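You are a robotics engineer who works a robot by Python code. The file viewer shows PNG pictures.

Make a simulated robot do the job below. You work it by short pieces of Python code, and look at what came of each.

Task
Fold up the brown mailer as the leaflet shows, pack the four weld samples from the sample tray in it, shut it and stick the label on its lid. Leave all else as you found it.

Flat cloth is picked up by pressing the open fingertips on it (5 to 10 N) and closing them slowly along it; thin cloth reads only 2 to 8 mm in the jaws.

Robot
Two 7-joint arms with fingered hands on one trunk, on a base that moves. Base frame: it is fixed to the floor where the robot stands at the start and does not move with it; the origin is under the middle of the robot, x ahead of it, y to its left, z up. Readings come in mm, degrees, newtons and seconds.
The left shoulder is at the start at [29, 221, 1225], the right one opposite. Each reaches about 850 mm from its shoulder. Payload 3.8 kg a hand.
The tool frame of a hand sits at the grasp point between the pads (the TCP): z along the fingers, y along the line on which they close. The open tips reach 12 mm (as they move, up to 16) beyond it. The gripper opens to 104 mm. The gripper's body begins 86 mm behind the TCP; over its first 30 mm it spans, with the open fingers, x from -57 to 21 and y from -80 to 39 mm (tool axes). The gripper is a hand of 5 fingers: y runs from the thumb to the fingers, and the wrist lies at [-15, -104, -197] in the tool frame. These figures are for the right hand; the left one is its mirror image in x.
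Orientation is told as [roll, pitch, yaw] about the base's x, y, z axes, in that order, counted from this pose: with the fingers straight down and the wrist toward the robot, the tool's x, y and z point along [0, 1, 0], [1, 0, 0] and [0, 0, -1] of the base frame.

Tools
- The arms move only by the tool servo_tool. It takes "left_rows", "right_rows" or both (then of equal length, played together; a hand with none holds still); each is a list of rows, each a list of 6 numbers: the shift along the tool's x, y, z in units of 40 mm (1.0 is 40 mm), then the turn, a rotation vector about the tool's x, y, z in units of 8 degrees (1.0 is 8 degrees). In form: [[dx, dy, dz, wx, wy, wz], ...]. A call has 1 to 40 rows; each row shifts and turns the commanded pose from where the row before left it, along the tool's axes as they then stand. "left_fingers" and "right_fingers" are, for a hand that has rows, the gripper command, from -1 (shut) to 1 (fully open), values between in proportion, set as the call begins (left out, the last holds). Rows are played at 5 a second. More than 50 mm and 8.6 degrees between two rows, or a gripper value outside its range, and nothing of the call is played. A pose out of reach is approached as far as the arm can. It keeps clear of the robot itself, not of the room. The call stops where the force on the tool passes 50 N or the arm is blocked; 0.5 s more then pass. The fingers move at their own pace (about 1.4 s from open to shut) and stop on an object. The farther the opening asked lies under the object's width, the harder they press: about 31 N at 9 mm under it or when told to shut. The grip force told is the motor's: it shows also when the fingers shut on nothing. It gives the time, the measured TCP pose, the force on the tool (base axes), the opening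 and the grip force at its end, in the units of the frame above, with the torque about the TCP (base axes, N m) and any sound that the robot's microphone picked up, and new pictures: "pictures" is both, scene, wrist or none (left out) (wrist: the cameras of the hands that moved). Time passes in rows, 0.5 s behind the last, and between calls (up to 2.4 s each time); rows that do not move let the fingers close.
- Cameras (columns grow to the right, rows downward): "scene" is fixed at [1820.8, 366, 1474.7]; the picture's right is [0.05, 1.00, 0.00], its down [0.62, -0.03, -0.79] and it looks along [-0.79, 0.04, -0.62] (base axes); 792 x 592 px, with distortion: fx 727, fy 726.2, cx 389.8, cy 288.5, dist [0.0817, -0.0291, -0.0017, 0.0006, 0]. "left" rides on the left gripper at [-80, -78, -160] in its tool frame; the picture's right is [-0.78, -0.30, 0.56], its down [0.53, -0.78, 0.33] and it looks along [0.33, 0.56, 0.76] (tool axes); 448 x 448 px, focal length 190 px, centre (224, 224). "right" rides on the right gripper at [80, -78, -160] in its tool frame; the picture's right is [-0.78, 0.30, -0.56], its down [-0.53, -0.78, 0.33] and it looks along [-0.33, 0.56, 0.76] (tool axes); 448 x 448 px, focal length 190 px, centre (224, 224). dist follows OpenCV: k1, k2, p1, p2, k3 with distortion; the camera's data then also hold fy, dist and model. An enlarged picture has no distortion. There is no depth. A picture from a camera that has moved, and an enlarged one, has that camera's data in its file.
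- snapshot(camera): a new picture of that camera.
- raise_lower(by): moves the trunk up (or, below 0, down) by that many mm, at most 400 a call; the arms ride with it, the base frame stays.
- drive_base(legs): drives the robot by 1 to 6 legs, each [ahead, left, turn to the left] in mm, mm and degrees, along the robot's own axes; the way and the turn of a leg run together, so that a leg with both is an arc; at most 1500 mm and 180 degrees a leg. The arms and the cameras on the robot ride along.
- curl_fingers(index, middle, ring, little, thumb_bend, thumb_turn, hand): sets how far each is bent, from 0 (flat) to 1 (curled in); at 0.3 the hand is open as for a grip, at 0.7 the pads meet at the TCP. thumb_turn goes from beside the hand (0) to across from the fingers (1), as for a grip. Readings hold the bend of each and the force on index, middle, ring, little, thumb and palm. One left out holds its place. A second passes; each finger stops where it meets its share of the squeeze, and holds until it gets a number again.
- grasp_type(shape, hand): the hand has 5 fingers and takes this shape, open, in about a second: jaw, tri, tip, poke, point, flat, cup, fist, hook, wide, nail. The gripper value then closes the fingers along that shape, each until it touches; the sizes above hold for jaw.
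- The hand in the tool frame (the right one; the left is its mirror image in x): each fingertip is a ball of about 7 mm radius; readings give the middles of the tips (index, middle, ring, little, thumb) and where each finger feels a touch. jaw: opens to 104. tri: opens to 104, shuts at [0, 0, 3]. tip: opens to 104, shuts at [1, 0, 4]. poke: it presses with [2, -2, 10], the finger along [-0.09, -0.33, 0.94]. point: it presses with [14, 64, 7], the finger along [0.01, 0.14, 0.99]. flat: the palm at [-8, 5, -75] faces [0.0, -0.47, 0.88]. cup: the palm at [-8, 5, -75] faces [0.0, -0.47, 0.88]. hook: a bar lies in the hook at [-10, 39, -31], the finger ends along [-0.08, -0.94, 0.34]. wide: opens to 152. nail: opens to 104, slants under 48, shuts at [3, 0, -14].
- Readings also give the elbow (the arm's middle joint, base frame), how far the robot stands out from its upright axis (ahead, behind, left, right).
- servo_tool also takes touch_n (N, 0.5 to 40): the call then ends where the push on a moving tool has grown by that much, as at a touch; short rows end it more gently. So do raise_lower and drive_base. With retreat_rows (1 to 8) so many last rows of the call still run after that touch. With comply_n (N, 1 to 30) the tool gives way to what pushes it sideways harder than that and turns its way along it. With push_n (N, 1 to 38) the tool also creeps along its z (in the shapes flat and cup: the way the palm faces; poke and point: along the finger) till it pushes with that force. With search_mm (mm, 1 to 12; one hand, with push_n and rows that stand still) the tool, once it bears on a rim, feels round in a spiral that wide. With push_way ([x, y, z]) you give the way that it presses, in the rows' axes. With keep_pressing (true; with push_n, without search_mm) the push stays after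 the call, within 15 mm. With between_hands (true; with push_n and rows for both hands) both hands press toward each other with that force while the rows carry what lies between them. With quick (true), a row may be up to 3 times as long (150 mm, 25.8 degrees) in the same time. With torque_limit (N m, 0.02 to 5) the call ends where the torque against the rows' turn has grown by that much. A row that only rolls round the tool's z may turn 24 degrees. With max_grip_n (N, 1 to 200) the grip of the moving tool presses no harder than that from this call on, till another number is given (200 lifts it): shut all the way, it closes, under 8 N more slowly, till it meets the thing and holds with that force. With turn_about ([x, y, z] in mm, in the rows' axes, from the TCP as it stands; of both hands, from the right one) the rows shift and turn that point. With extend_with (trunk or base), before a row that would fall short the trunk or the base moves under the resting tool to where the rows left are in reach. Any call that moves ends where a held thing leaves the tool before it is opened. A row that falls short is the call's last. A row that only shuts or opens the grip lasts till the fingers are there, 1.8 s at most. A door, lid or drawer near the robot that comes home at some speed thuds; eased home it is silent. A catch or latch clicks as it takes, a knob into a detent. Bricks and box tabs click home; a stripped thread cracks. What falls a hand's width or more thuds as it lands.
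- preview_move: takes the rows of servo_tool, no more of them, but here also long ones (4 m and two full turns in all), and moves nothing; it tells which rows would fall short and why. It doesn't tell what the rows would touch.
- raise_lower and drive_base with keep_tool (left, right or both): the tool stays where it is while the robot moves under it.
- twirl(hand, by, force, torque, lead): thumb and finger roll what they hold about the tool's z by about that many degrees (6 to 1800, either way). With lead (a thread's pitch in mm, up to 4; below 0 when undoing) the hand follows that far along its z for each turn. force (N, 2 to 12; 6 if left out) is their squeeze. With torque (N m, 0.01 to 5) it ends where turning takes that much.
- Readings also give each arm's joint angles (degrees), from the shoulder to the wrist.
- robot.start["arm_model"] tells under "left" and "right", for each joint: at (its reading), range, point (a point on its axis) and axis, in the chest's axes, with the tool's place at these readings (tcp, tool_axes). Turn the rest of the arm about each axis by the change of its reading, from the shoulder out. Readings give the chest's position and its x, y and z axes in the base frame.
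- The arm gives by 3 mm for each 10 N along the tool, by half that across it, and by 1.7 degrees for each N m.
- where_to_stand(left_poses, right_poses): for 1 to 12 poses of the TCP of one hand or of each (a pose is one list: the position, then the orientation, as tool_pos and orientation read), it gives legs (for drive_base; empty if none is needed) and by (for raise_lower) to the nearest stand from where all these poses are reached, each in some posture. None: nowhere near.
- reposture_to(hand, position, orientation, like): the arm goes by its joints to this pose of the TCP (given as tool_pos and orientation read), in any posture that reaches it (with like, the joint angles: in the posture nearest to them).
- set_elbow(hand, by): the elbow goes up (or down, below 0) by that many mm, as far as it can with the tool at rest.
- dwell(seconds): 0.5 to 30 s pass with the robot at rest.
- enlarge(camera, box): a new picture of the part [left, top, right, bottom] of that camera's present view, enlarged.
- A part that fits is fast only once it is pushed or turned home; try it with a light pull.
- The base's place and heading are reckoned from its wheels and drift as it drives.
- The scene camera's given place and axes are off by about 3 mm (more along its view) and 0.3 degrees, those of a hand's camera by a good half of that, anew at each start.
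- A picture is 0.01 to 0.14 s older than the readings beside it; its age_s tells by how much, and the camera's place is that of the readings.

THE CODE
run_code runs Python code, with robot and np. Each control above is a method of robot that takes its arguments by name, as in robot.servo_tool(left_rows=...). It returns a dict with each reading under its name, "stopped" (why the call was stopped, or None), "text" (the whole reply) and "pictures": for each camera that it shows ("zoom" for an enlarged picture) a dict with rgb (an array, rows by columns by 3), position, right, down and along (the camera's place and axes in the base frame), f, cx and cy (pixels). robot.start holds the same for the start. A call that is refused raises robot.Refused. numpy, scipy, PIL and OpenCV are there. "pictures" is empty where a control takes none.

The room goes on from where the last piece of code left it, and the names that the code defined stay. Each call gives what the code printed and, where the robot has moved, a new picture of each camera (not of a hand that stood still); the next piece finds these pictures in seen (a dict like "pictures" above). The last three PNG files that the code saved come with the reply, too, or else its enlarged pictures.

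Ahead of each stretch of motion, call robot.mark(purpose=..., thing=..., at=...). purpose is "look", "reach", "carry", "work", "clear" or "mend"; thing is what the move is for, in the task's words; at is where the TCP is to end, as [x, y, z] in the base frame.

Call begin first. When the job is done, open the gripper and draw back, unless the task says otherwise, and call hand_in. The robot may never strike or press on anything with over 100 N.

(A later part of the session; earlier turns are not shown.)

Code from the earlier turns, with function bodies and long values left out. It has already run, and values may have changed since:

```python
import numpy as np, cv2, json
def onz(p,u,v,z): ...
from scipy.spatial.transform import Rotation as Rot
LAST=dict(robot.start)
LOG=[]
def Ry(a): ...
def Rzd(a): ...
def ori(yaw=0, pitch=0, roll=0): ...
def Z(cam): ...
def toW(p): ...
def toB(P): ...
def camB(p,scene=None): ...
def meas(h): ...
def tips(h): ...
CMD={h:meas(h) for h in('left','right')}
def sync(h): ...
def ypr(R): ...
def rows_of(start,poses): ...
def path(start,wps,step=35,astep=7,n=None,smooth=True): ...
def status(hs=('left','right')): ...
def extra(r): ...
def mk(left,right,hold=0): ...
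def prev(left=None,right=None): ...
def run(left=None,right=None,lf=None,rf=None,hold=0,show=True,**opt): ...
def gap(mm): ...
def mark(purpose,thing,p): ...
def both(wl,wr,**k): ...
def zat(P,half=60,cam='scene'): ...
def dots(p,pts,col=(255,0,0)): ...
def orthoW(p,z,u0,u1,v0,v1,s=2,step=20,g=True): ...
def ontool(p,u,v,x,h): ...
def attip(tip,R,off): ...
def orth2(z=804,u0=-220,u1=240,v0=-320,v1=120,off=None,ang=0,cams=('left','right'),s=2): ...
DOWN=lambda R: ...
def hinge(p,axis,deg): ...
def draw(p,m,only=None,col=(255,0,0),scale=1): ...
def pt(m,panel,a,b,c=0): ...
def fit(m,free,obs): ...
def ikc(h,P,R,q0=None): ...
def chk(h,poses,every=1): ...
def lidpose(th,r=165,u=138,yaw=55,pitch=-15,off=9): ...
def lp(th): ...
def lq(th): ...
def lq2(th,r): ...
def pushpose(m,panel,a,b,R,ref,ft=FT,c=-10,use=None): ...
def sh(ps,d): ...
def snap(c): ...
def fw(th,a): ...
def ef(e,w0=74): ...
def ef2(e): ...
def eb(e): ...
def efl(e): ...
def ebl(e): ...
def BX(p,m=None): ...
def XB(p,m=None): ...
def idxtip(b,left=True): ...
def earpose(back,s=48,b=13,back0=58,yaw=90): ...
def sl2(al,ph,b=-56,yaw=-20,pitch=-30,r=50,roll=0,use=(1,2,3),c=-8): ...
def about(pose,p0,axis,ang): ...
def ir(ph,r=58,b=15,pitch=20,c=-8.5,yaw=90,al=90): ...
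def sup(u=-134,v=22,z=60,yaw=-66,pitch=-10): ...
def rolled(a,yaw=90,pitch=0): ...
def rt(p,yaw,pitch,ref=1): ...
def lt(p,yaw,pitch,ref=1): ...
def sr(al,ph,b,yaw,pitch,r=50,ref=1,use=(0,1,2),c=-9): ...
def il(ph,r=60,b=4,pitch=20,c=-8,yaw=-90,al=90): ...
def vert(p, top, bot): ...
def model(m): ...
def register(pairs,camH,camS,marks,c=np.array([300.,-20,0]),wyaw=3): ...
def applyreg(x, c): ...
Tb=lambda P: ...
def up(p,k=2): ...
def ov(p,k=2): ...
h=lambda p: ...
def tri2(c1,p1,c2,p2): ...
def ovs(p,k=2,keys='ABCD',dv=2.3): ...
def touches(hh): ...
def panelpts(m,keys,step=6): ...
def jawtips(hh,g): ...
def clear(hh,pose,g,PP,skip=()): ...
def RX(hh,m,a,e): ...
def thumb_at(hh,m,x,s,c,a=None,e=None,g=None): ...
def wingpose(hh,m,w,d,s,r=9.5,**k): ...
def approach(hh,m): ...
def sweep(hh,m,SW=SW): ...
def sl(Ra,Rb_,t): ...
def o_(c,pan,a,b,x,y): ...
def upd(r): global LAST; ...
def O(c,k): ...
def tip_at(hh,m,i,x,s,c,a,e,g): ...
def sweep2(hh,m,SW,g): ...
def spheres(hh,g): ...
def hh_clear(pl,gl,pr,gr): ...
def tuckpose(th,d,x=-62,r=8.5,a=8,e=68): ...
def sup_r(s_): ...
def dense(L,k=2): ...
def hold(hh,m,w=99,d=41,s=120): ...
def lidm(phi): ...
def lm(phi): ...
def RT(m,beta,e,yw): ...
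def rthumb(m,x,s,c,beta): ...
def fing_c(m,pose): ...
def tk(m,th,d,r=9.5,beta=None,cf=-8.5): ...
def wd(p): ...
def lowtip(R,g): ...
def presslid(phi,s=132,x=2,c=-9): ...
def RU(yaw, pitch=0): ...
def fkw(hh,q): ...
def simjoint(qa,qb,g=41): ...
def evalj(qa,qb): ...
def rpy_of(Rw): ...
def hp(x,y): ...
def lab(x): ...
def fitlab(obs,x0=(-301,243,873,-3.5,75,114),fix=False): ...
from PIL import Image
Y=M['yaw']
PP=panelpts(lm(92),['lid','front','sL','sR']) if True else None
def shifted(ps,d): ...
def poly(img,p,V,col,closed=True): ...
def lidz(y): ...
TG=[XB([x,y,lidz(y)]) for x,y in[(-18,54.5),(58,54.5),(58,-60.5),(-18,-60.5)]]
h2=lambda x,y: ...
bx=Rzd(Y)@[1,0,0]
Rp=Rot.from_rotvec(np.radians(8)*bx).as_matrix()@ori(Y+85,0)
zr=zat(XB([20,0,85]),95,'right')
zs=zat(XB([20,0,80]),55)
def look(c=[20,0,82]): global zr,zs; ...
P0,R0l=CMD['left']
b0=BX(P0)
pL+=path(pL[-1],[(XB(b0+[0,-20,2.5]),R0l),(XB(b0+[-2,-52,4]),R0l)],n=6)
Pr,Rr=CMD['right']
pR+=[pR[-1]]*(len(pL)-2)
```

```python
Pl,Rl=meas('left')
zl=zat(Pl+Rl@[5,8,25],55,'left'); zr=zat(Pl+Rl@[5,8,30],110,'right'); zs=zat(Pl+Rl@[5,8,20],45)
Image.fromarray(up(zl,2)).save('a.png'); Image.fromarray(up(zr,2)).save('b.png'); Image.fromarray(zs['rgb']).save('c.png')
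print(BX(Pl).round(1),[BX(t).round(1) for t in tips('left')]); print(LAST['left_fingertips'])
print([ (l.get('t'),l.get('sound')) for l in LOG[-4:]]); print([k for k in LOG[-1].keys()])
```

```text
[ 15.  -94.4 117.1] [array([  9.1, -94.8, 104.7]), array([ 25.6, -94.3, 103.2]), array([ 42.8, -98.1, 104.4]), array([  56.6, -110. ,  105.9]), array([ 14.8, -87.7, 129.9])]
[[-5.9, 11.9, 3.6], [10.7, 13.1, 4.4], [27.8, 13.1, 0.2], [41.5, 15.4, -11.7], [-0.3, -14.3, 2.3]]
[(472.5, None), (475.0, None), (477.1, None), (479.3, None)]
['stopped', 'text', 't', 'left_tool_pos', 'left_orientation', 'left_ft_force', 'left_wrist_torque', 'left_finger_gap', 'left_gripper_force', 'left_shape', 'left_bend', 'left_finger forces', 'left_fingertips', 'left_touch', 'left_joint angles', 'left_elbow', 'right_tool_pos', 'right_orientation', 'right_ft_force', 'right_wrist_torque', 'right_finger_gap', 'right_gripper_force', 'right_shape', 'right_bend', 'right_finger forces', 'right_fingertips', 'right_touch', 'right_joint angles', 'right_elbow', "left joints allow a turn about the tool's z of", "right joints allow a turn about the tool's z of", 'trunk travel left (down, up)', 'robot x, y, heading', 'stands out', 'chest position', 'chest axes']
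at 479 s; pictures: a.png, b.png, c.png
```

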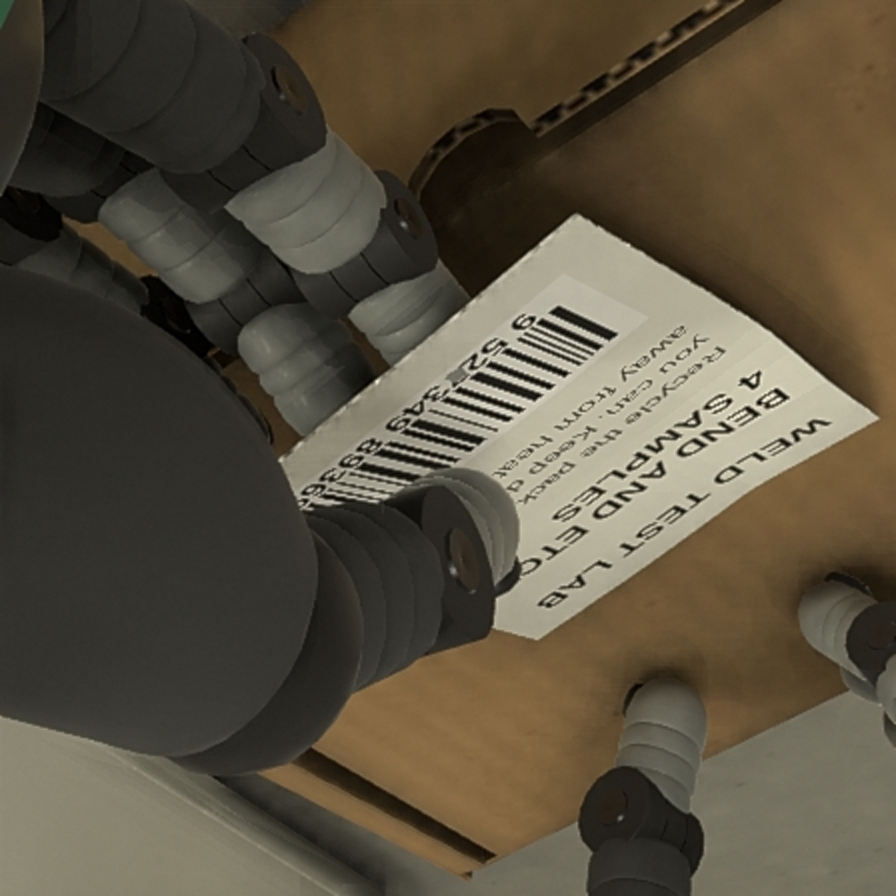

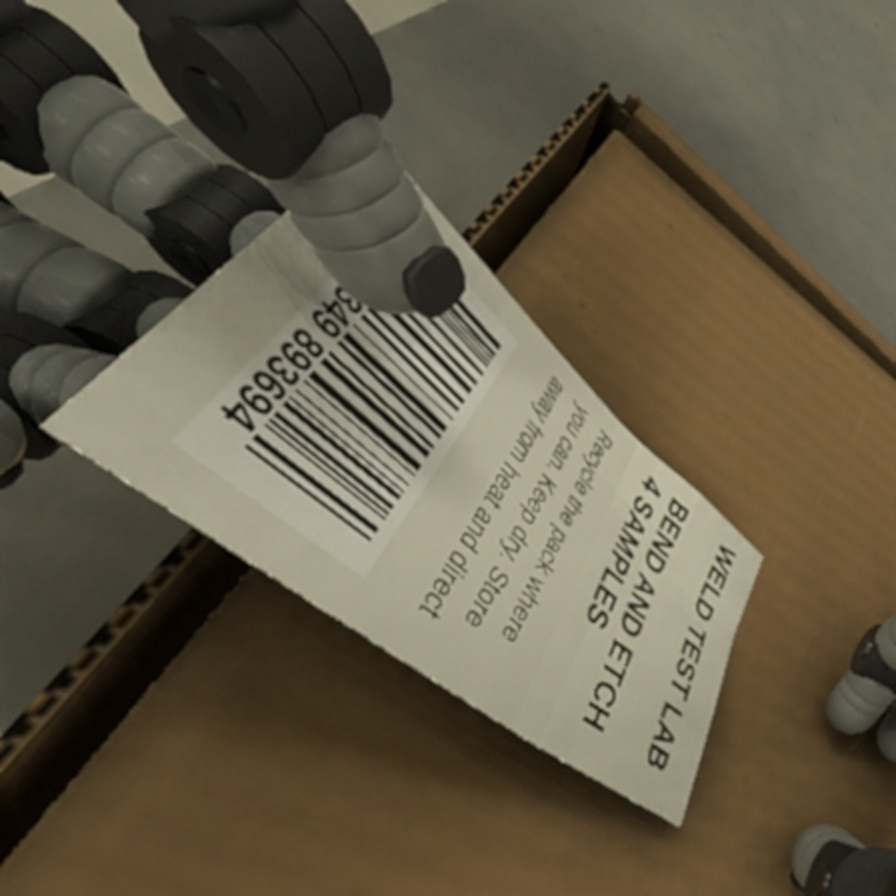

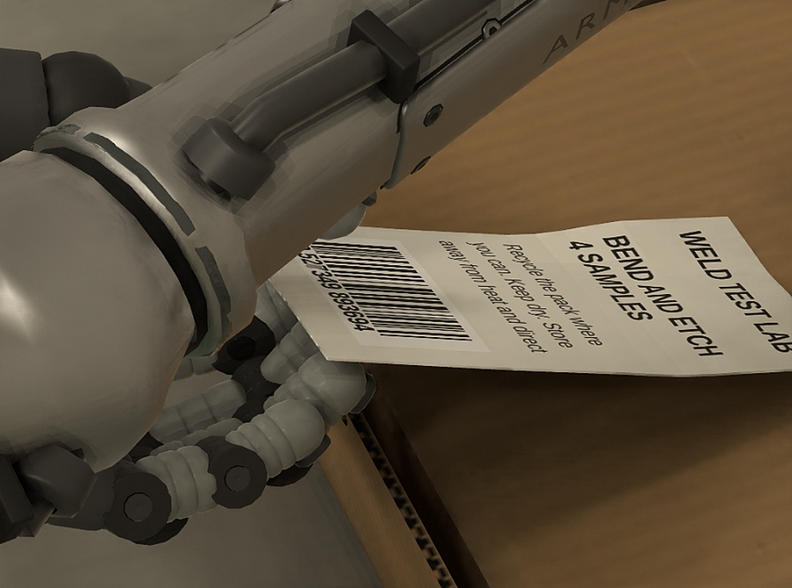

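```python
zlc=dict(zl); zlc['position']=zl['position']+Rzd(Y)@[1.5,4.2,0]
for nm,a,b in [('farL',(762,556),(879,418)),('farR',(680,827),(538,640)),('farMid',(712,668),(738,493)),('nearL',(408,172),(578,213))]:
    P,e=tri2(zr,h2(*a),zlc,h2(*b)); print(nm,BX(P).round(1),e)
for z in (112,116,120): print('nearR',BX(onz(zr,*h2(40,427),803+z)).round(1))
g=cv2.cvtColor(zr['rgb'],cv2.COLOR_RGB2GRAY).astype(float)
g=cv2.morphologyEx(g.astype(np.uint8),cv2.MORPH_CLOSE,np.ones((7,7),np.uint8)).astype(float)
g=cv2.GaussianBlur(g,(0,0),1.2)
lo,hi=np.percentile(g[g>120],[3,99.5])
Image.fromarray(cv2.resize(np.clip((g-lo)/(hi-lo)*255,0,255).astype(np.uint8),None,fx=2,fy=2,interpolation=cv2.INTER_CUBIC)).save('a.png')
zs=zat(XB([20,-45,98]),52); Image.fromarray(zs['rgb']).save('b.png')
```

```text
farL [-20.2   4.   76.1] [-0.8  0.7  0.8]
farR [55.5  8.4 80.3] [-1.5  1.3  1. ]
farMid [11.2  7.4 70.7] [-4.7  3.7  4. ]
nearL [-18.7 -99.5 107.5] [ 0.8 -0.7 -0.5]
nearR [  54.9 -103.6  112. ]
nearR [  56.4 -102.4  116. ]
nearR [  57.9 -101.1  120. ]
at 479 s; pictures: a.png, b.png
```

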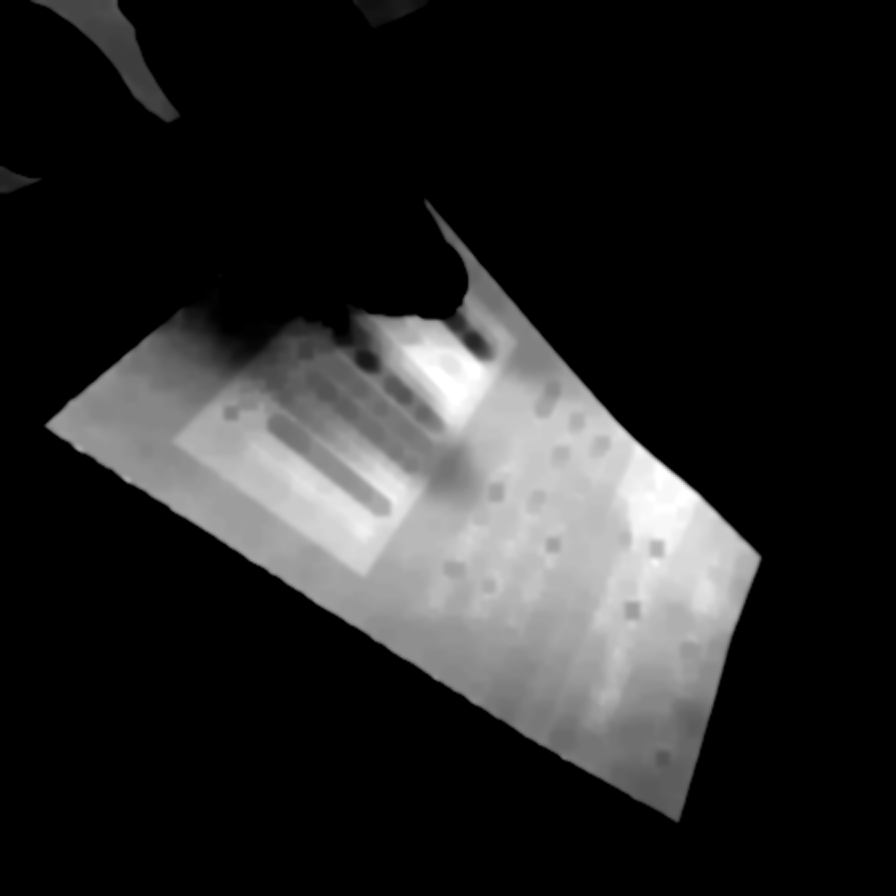

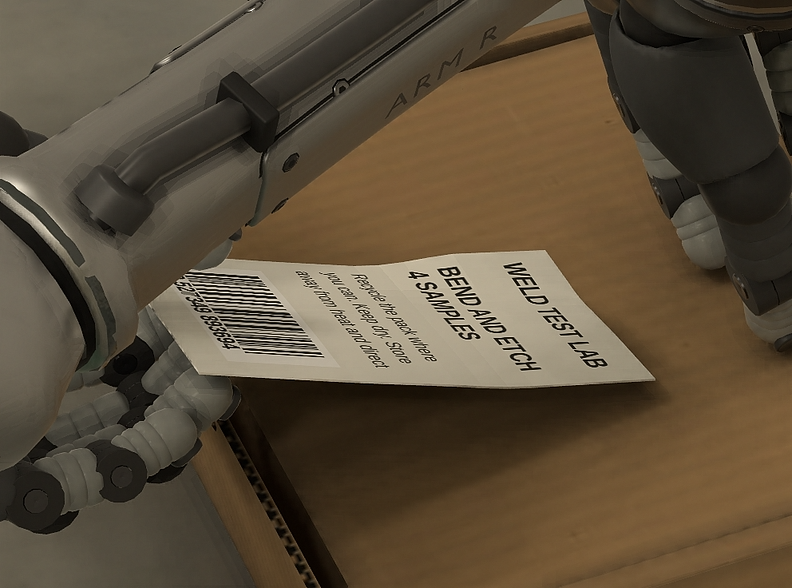

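```python
b0=BX(CMD['left'][0]); Rh2=RU(Y,18)
pL=[(XB(b0),Rh2)]*2+path((XB(b0),Rh2),[(XB([16,-88,126]),Rh2),(XB([17,-76,136]),Rh2)],n=5)
pR=path(CMD['right'],[(XB([30,44,104]),Rp),(XB([34,44,120]),Rp)],n=7)
mark('mend','label',pL[-1][0])
r=run(left=pL,right=pR,lf=-1,max_grip_n=5,hold=1)
look([20,-20,95])
```

```text
>> None | left_touch: [[-6.8, 4.2, 2.7], [10.3, -1.0, 3.0], -, -, [0.8, 0.5, 3.3]] | left joints allow a turn about the tool's z of: [90.0, -40.0] | right joints allow a turn about the tool's z of: [110.0, -40.0]
left tcp [ 153.1 -122.7  938.5] ypr [-174.    72.    -0.3] cmd-err [-0.8 -0.3 -0.5] F [-0.   0.3  0.1] gap 1.8 ff [1.0, 1.0, 0.0, 0.0, 2.1, 0.1] elbow [-141. -278. 1132.] q [  75.   17.  -96.  111. -145.   93.  101.]
    idx [ 147.6 -123.7  929.2] mid [ 164.  -120.6  932.4] ring [ 180.  -120.7  935.7] thumb [ 153.  -119.4  942.5]
right tcp [159.2  -1.1 922.1] ypr [91.9 -0.7 -7.8] cmd-err [ 1.9  0.1 -0.9] F [-0.1 -0.7 -0.6] gap 26.8 ff [0.0, 0.0, 0.0, 0.0, 0.1, 0.0] elbow [ 423. -296. 1079.] q [ 58.  18. -47.  67.  76. -75. -63.]
    idx [139.5  -6.9 917.4] mid [139.4  10.1 919.8] ring [138.   24.8 926. ] thumb [ 1.798e+02 -2.000e-01  9.184e+02]
at 481 s; pictures: scene, right, left, a.png, b.png
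```

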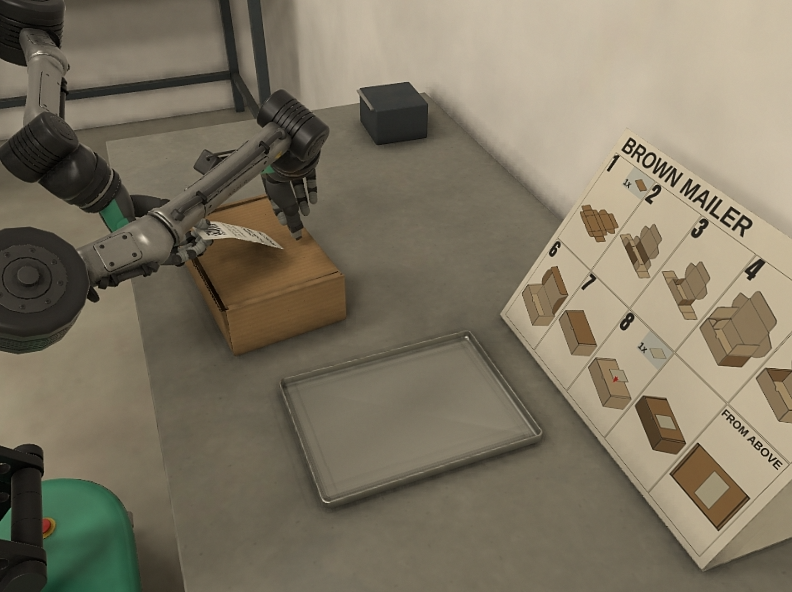

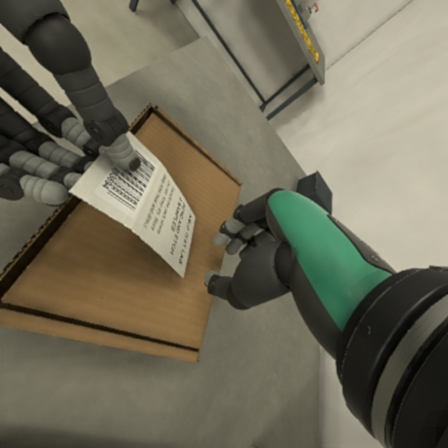

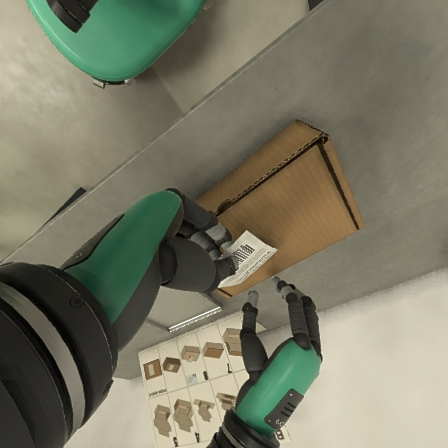

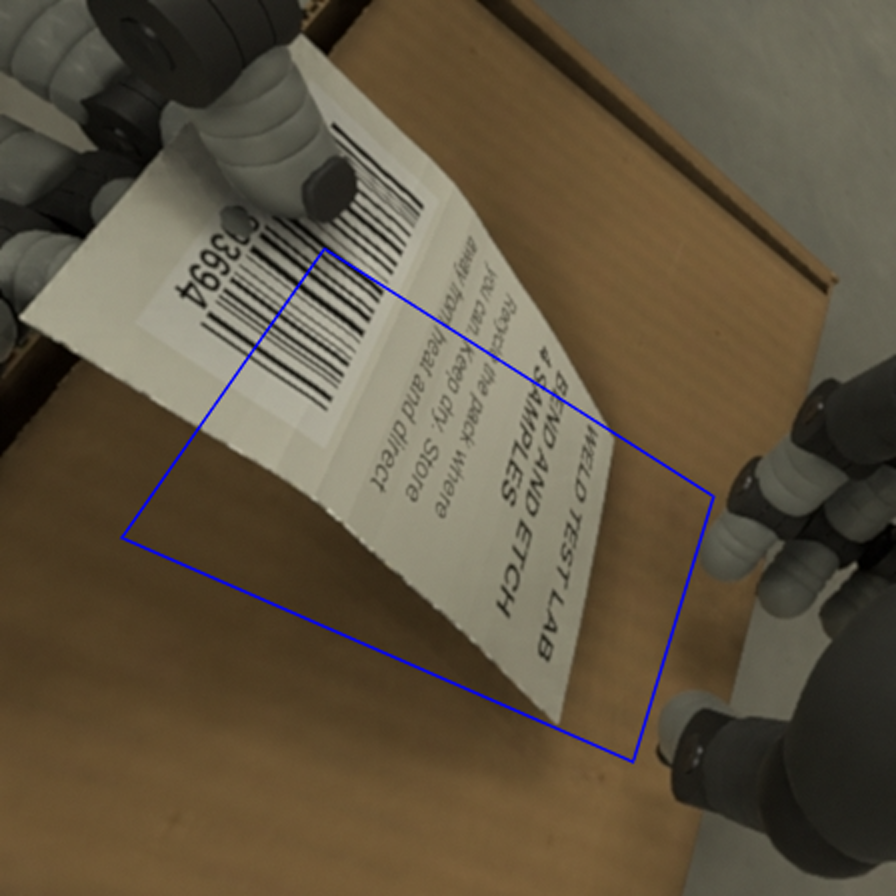

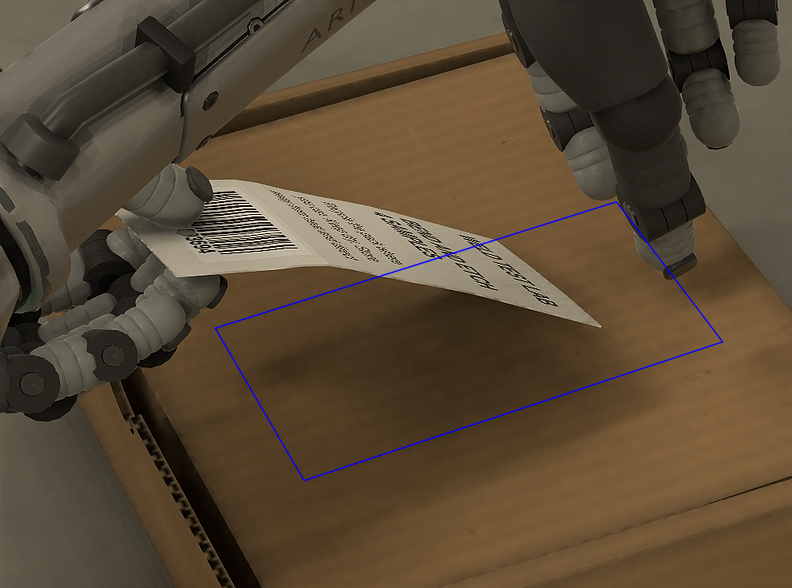

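```python
Pl,Rl=meas('left')
z1=zat(XB([18,15,88]),45,'right'); z2=zat(XB([18,5,95]),38,'left')
Image.fromarray(np.hstack([up(z1,2),up(z2,2)])).save('a.png')
print(BX(Pl).round(1))
```

```text
[ 16.1 -76.2 135.5]
at 481 s; pictures: a.png
```

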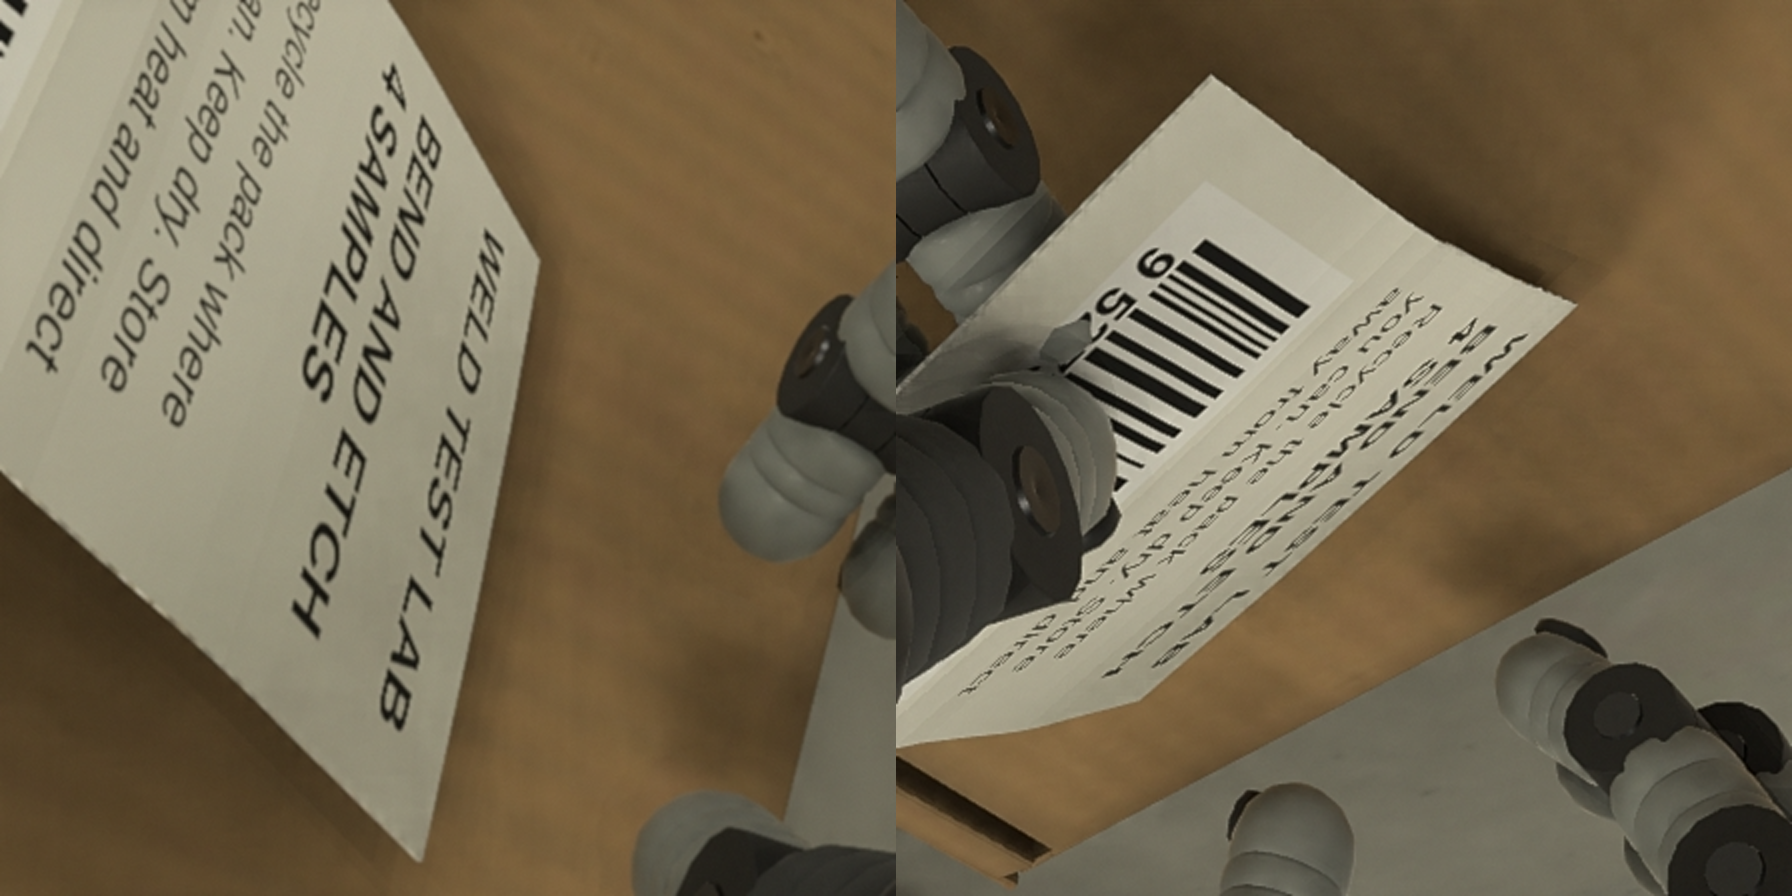

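```python
z2c=dict(z2); z2c['position']=z2['position']+Rzd(Y)@[1.5,4.2,0]
for nm,a,b in [('farL',(540,262),(1578-896,305)),('farR',(421,862),(1139-896,700))]:
    P,e=tri2(z1,h2(*a),z2c,h2(*b)); print(nm,BX(P).round(1),e,'tool',(Rl.T@(P-Pl)).round(1))
P,e=tri2(zr,h2(301,34),z2c,h2(1212-896,75)); print('nearL',BX(P).round(1),e)
for nm,a,b in [('farL',(613,436),(497,237)),('farR',(558,724),(601,327)),('nearR',(20,316),(174,276)),('kinkR',(313,494),(322,266)),('kinkL',(455,183),(245,181))]:
    P,e=tri2(zr,h2(*a),zs,b); print(nm,BX(P).round(1),e)
```

```text
farL [-11.1  17.5  85.1] [ 0. -0. -0.] tool [-27.6  19.1 104.6]
farR [ 62.7  22.  101. ] [-1.   0.9  0.7] tool [ 46.2   2.3 104.3]
nearL [-15.4 -82.9 128.1] [ 1.1 -1.  -0.7]
farL [-15.5  18.9  79.8] [ 0.  -0.2 -0.1]
farR [62.6 21.3 98.2] [ 0.4 -2.  -1.1]
nearR [ 57.9 -82.7 143.4] [-0.1 -0.4  0.1]
kinkR [ 57.  -45.7 134.4] [-0.2 -2.3 -0.1]
kinkL [-21.3 -46.9 114.5] [ 0.7  3.3 -0.6]
at 481 s; pictures: none, as the robot has not moved
```

```python
wl=[(XB([15.5,-56,139]),Rh2),(XB([15,-40,130]),Rh2),(XB([15,-38.5,112]),Rh2)]
pL=path(CMD['left'],wl,n=9)
# index and thumb level with one another
Rp2=Rot.from_rotvec(np.radians(1.8)*(Rzd(Y)@[0,1,0])).as_matrix()@Rot.from_rotvec(np.radians(5)*bx).as_matrix()@ori(Y+84,0)
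Ph=XB([21,39,114])
tt=np.array(LAST['right_fingertips'])
print([BX(t).round(1) for t in Ph+tt@Rp2.T])
pR=[CMD['right']]*4+path(CMD['right'],[(Ph,Rp2)],n=5)
print([hh_clear(a,0,b,25) for a,b in zip(pL,pR)])
mark('mend','label',pL[-1][0])
r=run(left=pL,right=pR,lf=-1,max_grip_n=10,hold=1)
look()
```

```text
[array([  0.6,  35.8, 110.1]), array([  2.8,  52.7, 111.7]), array([  3.6,  67.8, 117.1]), array([  4.5,  82.9, 131. ]), array([ 41.4,  37. , 109.7])]
[74, 72, 70, 67, 61, 59, 58, 57, 55]
  >> None | left_touch: [[-7.7, 4.5, 3.2], [10.2, 0.4, 2.3], -, -, [1.3, 1.1, 1.5]] | left joints allow a turn about the tool's z of: [110.0, -40.0] | right joints allow a turn about the tool's z of: [90.0, -40.0]
left tcp [147.6 -84.9 915.6] ypr [-174.    72.    -0.3] cmd-err [-0.2  0.5  0.6] F [-0.2  1.  -0.1] gap 1.3 ff [3.5, 2.8, 0.0, 0.0, 6.7, 0.0] elbow [-142. -282. 1124.] q [  74.   17.  -96.  103. -146.   86.   97.]
    idx [141.1 -85.3 907.8] mid [158.9 -82.2 909.7] ring [174.4 -82.9 912.8] thumb [145.9 -82.2 919.2]
right tcp [146.4  -8.3 916.7] ypr [91.  -2.2 -4.8] cmd-err [ 1.4 -0.6 -0.3] F [ 0.2 -0.9  0.6] gap 26.8 ff [0.0, 0.1, 0.0, 0.1, 0.0, 0.1] elbow [ 419. -295. 1076.] q [ 58.  16. -47.  65.  77. -75. -61.]
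    idx [126.5 -13.9 912.8] mid [126.7   3.1 914.3] ring [125.7  18.2 919.7] thumb [167.7  -8.  912.9]
at 484 s; pictures: scene, right, left, a.png, b.png
```

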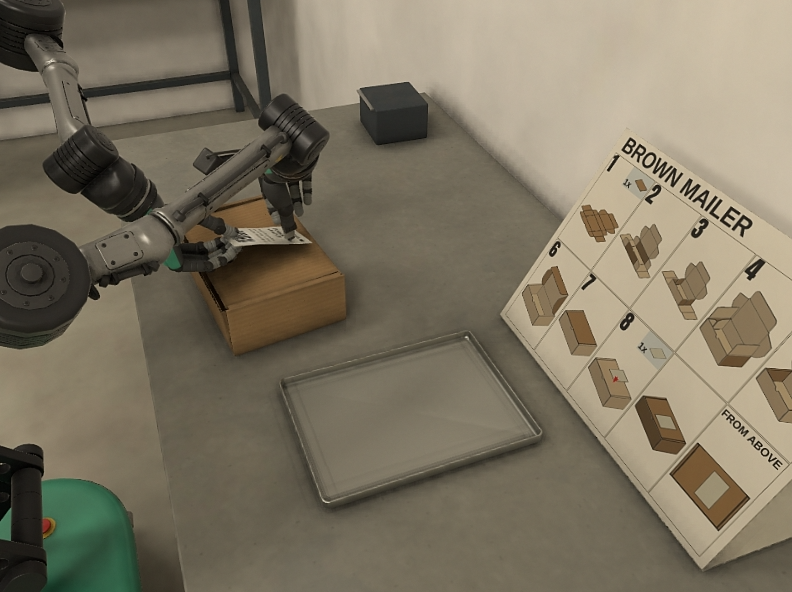

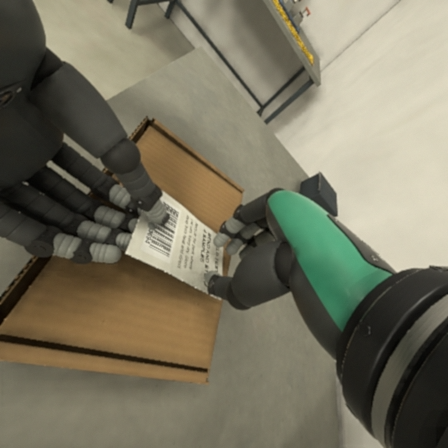

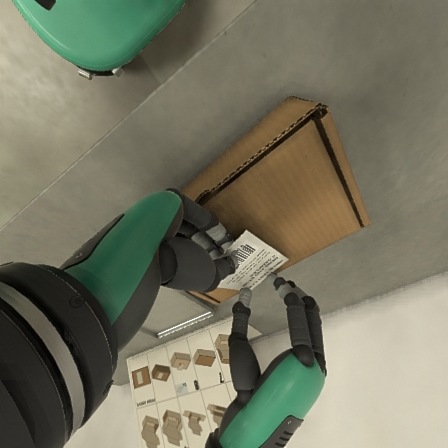

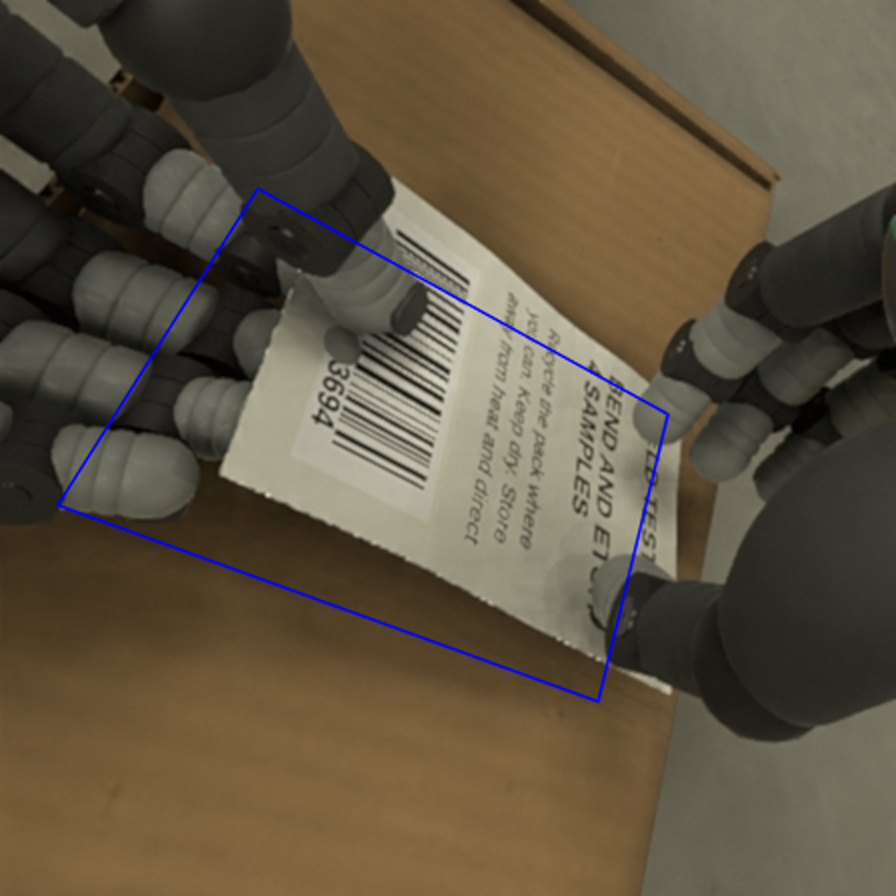

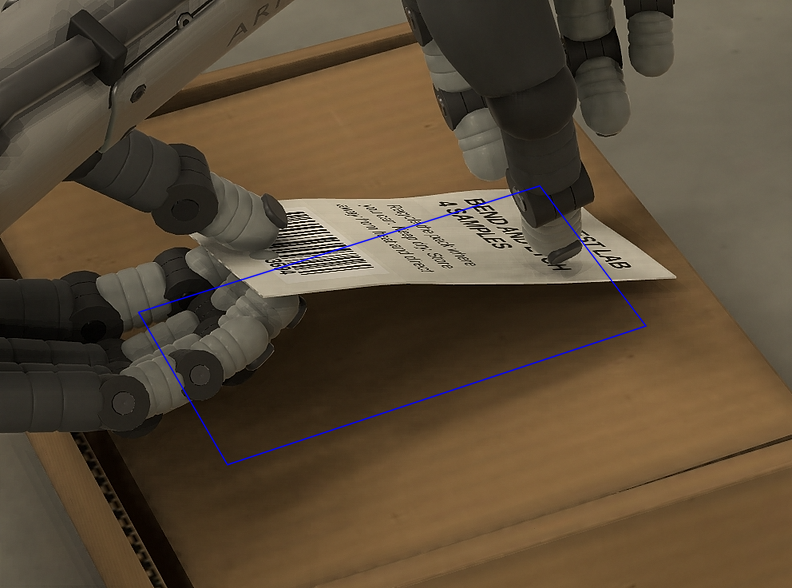

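```python
Pl,Rl=meas('left')
for nm,a,b in [('farR',(671,692),(676,278)),('nearR',(220,476),(267,296))]:
    P,e=tri2(zr,h2(*a),zs,b); print(nm,BX(P).round(1),e)
z2=zat(XB([18,15,95]),45,'left'); z1=zat(XB([15,35,88]),50,'right')
z2c=dict(z2); z2c['position']=z2['position']+Rzd(Y)@[1.5,4.2,0]
Image.fromarray(np.hstack([up(z1,2),cv2.resize(poly(z2['rgb'].copy(),z2c,TG,(0,0,255)),None,fx=2,fy=2,interpolation=cv2.INTER_CUBIC)])).save('a.png')
```

```text
farR [52.7 66.7 87.9] [ 0.5 -1.4 -1.1]
nearR [ 55.8 -44.  118.8] [0.1 1.7 0.1]
at 484 s; pictures: a.png
```

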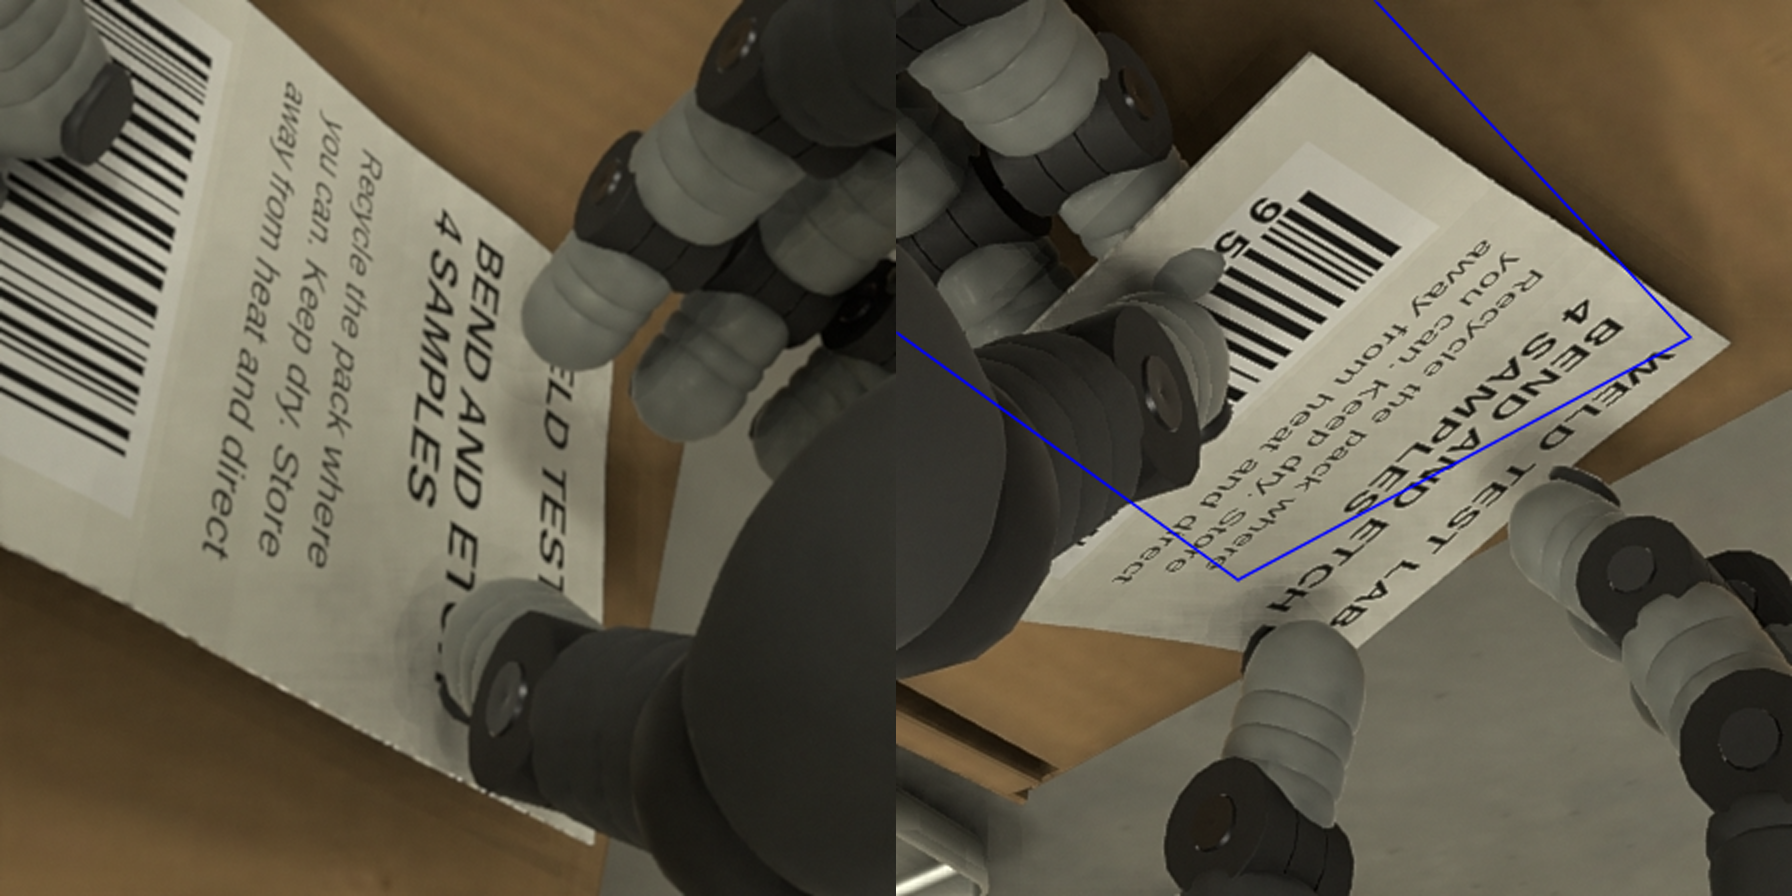

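```python
for z in (79.5,83): print('farL',BX(onz(z2c,*h2(1730-896,342),803+z)).round(1))
for z in (96,100,104,108): print('nearL',BX(onz(z2c,*h2(1312-896,51),803+z)).round(1))
for nm,a,b in [('W',(548,375),(1655-896,385)),('4',(447,211),(1585-896,303)),('a',(293,85),(1483-896,243)),('barcorner',(231,42),(1440-896,225)),('t',(205,553),(1117-896,580)),('S end',(415,500),(1352-896,510))]:
    P,e=tri2(z1,h2(*a),z2c,h2(*b)); print(nm,BX(P).round(1),e)
print(BX(Pl).round(1))
```

```text
farL [-21.7  59.1  79.5]
farL [-22.6  54.   83. ]
nearL [-15.5 -40.5  96. ]
nearL [-16.9 -44.  100. ]
nearL [-18.3 -47.6 104. ]
nearL [-19.7 -51.1 108. ]
W [-8.7 54.1 79.5] [-4.3  3.8  4.8]
4 [-14.3  23.7  89.3] [-0.4  0.4  0.5]
a [-13.6  -4.7  97.2] [-0.6  0.7  0.6]
barcorner [-12.7 -14.3 100.1] [-1.   1.   0.9]
t [ 45.3   0.8 108.2] [-1.7  1.7  1.2]
S end [25.6 28.1 95.7] [-1.3  1.3  1.2]
[ 14.9 -38.  112.6]
at 484 s; pictures: none, as the robot has not moved
```

```python
pR=path(CMD['right'],[(XB([20.5,39,106]),Rp2),(XB([20.5,38.5,83]),Rp2)],n=7)
pL=path(CMD['left'],[(XB([17,-43,112]),RU(Y-2,18))],n=2); pL+=[pL[-1]]*5
mark('work','label',XB([20.5,38.5,89]))
r=run(left=pL,right=pR,touch_n=8)
print([BX(t).round(1) for t in tips('right')]); print(touches('right'))
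look()
```

```text
>> stopped in row 7 (right hand): the force on the tool changed by as much as was asked; the commanded pose now lies on the row's line, as far along as the tool got | left_touch: [[-6.0, 1.8, 4.5], [10.7, 0.5, 3.5], -, -, [-0.4, 1.3, 1.5]] | right_touch: [-, -, -, -, [4.2, -24.1, 11.5]] | left joints allow a turn about the tool's z of: [110.0, -40.0] | right joints allow a turn about the tool's z of: [90.0, -30.0] | stopped in row 7 (right hand): the force on the tool changed by as much as was asked; the commanded pose now lies on the row's line, as far along as the tool got
left tcp [150.6 -90.1 916.2] ypr [-176.1   72.    -0.6] cmd-err [0. 0. 0.] F [ 0.4  0.2 -0.6] gap 0.0 ff [2.4, 5.0, 0.0, 0.0, 6.9, 0.0] elbow [-147. -284. 1127.] q [  74.   18.  -97.  104. -147.   86.   96.]
    idx [145.1 -89.3 908.5] mid [160.6 -87.4 909.4] ring [177.5 -88.9 913.4] thumb [150.4 -87.2 919.5]
right tcp [145.1  -8.7 894. ] ypr [90.9 -2.2 -4.8] cmd-err [0. 0. 0.] F [-0.4  0.4  2.5] gap 24.9 ff [0.0, 0.1, 0.0, 0.1, 2.5, 0.1] elbow [ 411. -299. 1071.] q [ 57.  15. -47.  63.  76. -73. -63.]
    idx [125.2 -14.3 890.1] mid [125.4   2.7 891.6] ring [124.4  17.8 897. ] thumb [165.3  -7.9 889.7]
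[array([ 0.7, 34.6, 87.1]), array([ 2.8, 51.5, 88.6]), array([ 3.5, 66.7, 94. ]), array([  4.2,  81.7, 108. ]), array([41.2, 36.5, 86.7])]
[None, None, None, None, array([168.8, -11.6, 881.3])]
at 486 s; pictures: scene, right, left, a.png, b.png
```

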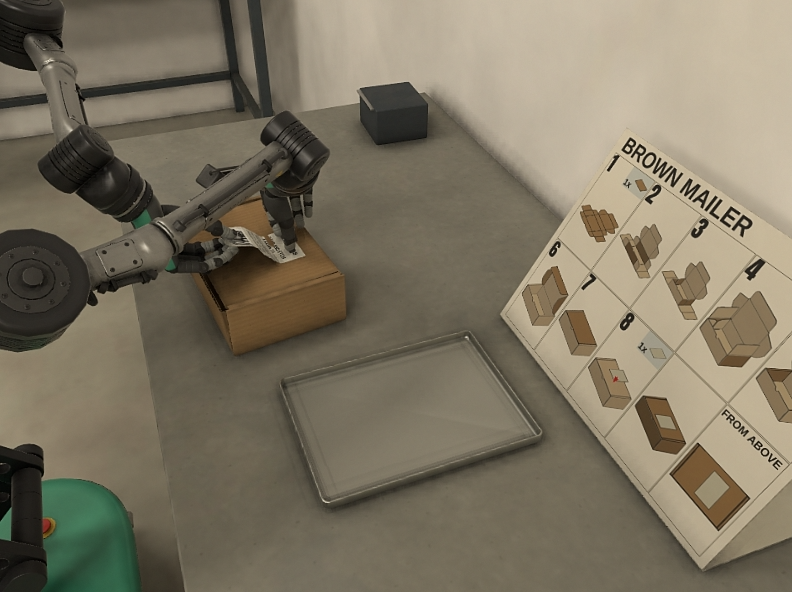

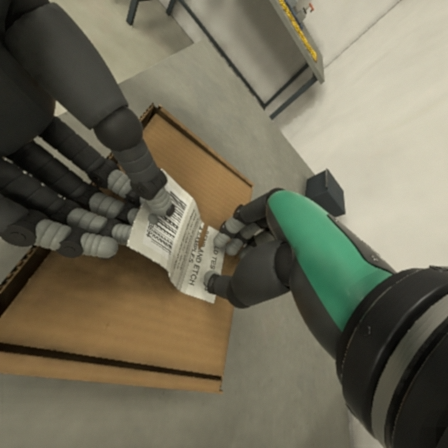

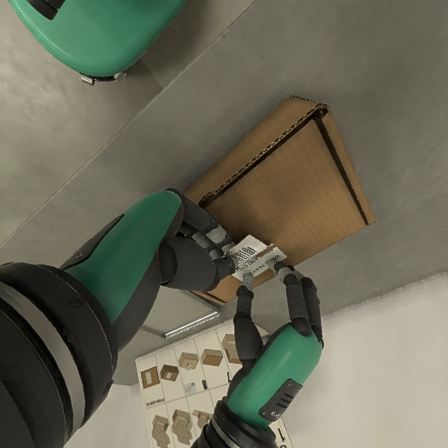

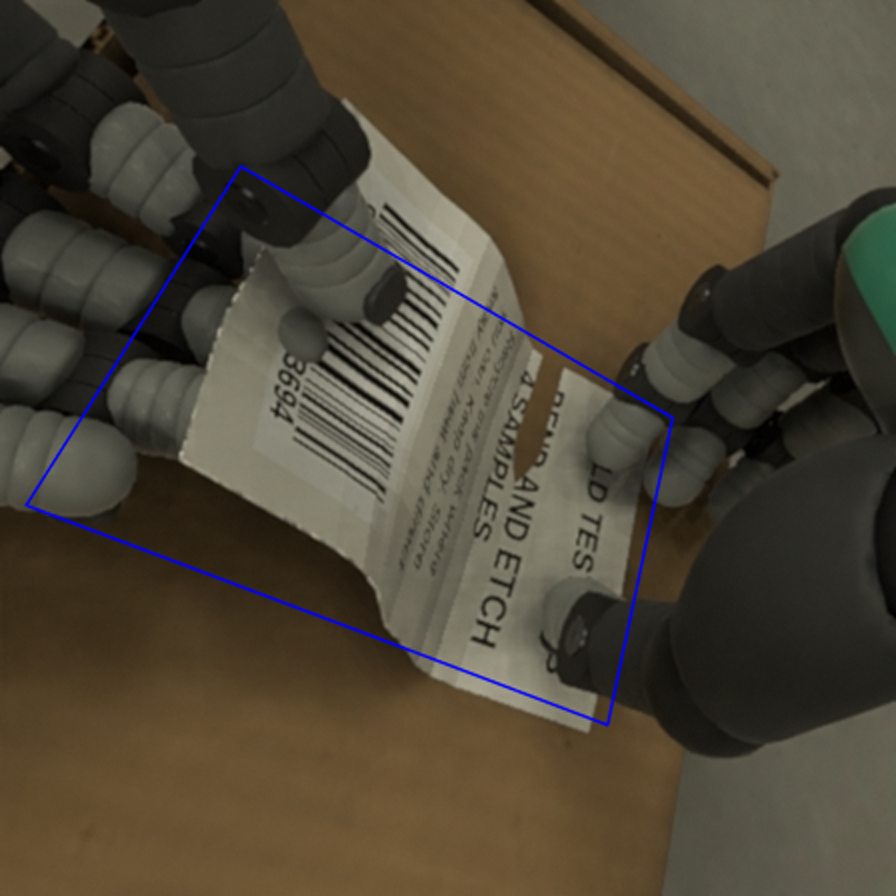

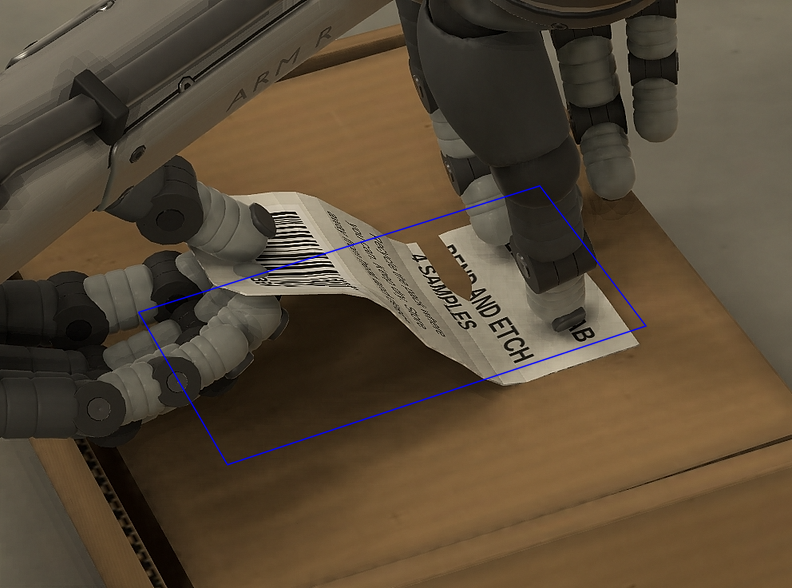

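```python
mark('work','label',CMD['right'][0])
Pr,Rr=CMD['right']
Rp3=Rot.from_rotvec(np.radians(-0.6)*(Rzd(Y)@[0,1,0])).as_matrix()@Rr
r=run(right=[(Pr,Rp3)]*10,push_n=15,keep_pressing=True)
print([BX(t).round(1) for t in tips('right')]); print([None if t is None else BX(t).round(1) for t in touches('right')]); status(['left'])
look()
```

```text
>> None | left_mean force: [0.08, 1.95, -1.22] | left_touch: [[-5.3, 2.1, 4.6], [11.2, 1.8, 4.2], -, -, [0.0, 1.1, 1.9]] | right_mean force: [1.79, -1.66, 13.73] | right_still pressing with: 15 | right_touch: [-, -, -, -, [4.4, -23.9, 12.1]] | right joints allow a turn about the tool's z of: [90.0, -30.0]
right tcp [143.9  -8.8 892.7] ypr [90.9 -1.3 -5.2] cmd-err [0. 0. 0.] F [-0.  -2.6 13.6] gap 26.3 ff [0.1, 0.0, 0.0, 0.0, 14.0, 0.0] elbow [ 411. -296. 1072.] q [ 57.  15. -48.  63.  75. -73. -63.]
    idx [124.1 -14.4 888.5] mid [124.3   2.6 890.1] ring [123.2  17.7 895.6] thumb [164.9  -7.9 889.5]
[array([-0.5, 34.7, 85.5]), array([ 1.6, 51.6, 87.1]), array([ 2.2, 66.6, 92.6]), array([  2.7,  81.7, 106.6]), array([40.8, 36.6, 86.5])]
[None, None, None, None, array([43. , 32.3, 76.7])]
left tcp [150.6 -90.7 916.3] ypr [-176.2   72.1   -0.8] cmd-err [ 0.  -0.6  0.1] F [ 0.4  2.  -1.6] gap 0.6 ff [1.8, 5.8, 0.0, 0.0, 7.1, 0.0] elbow [-142. -279. 1128.] q [  74.   18.  -97.  104. -147.   86.   96.]
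    idx [145.4 -90.3 908.7] mid [161.4 -87.4 908.8] ring [178.  -89.5 914.6] thumb [150.4 -86.9 920.7]
at 488 s; pictures: scene, a.png, b.png
```

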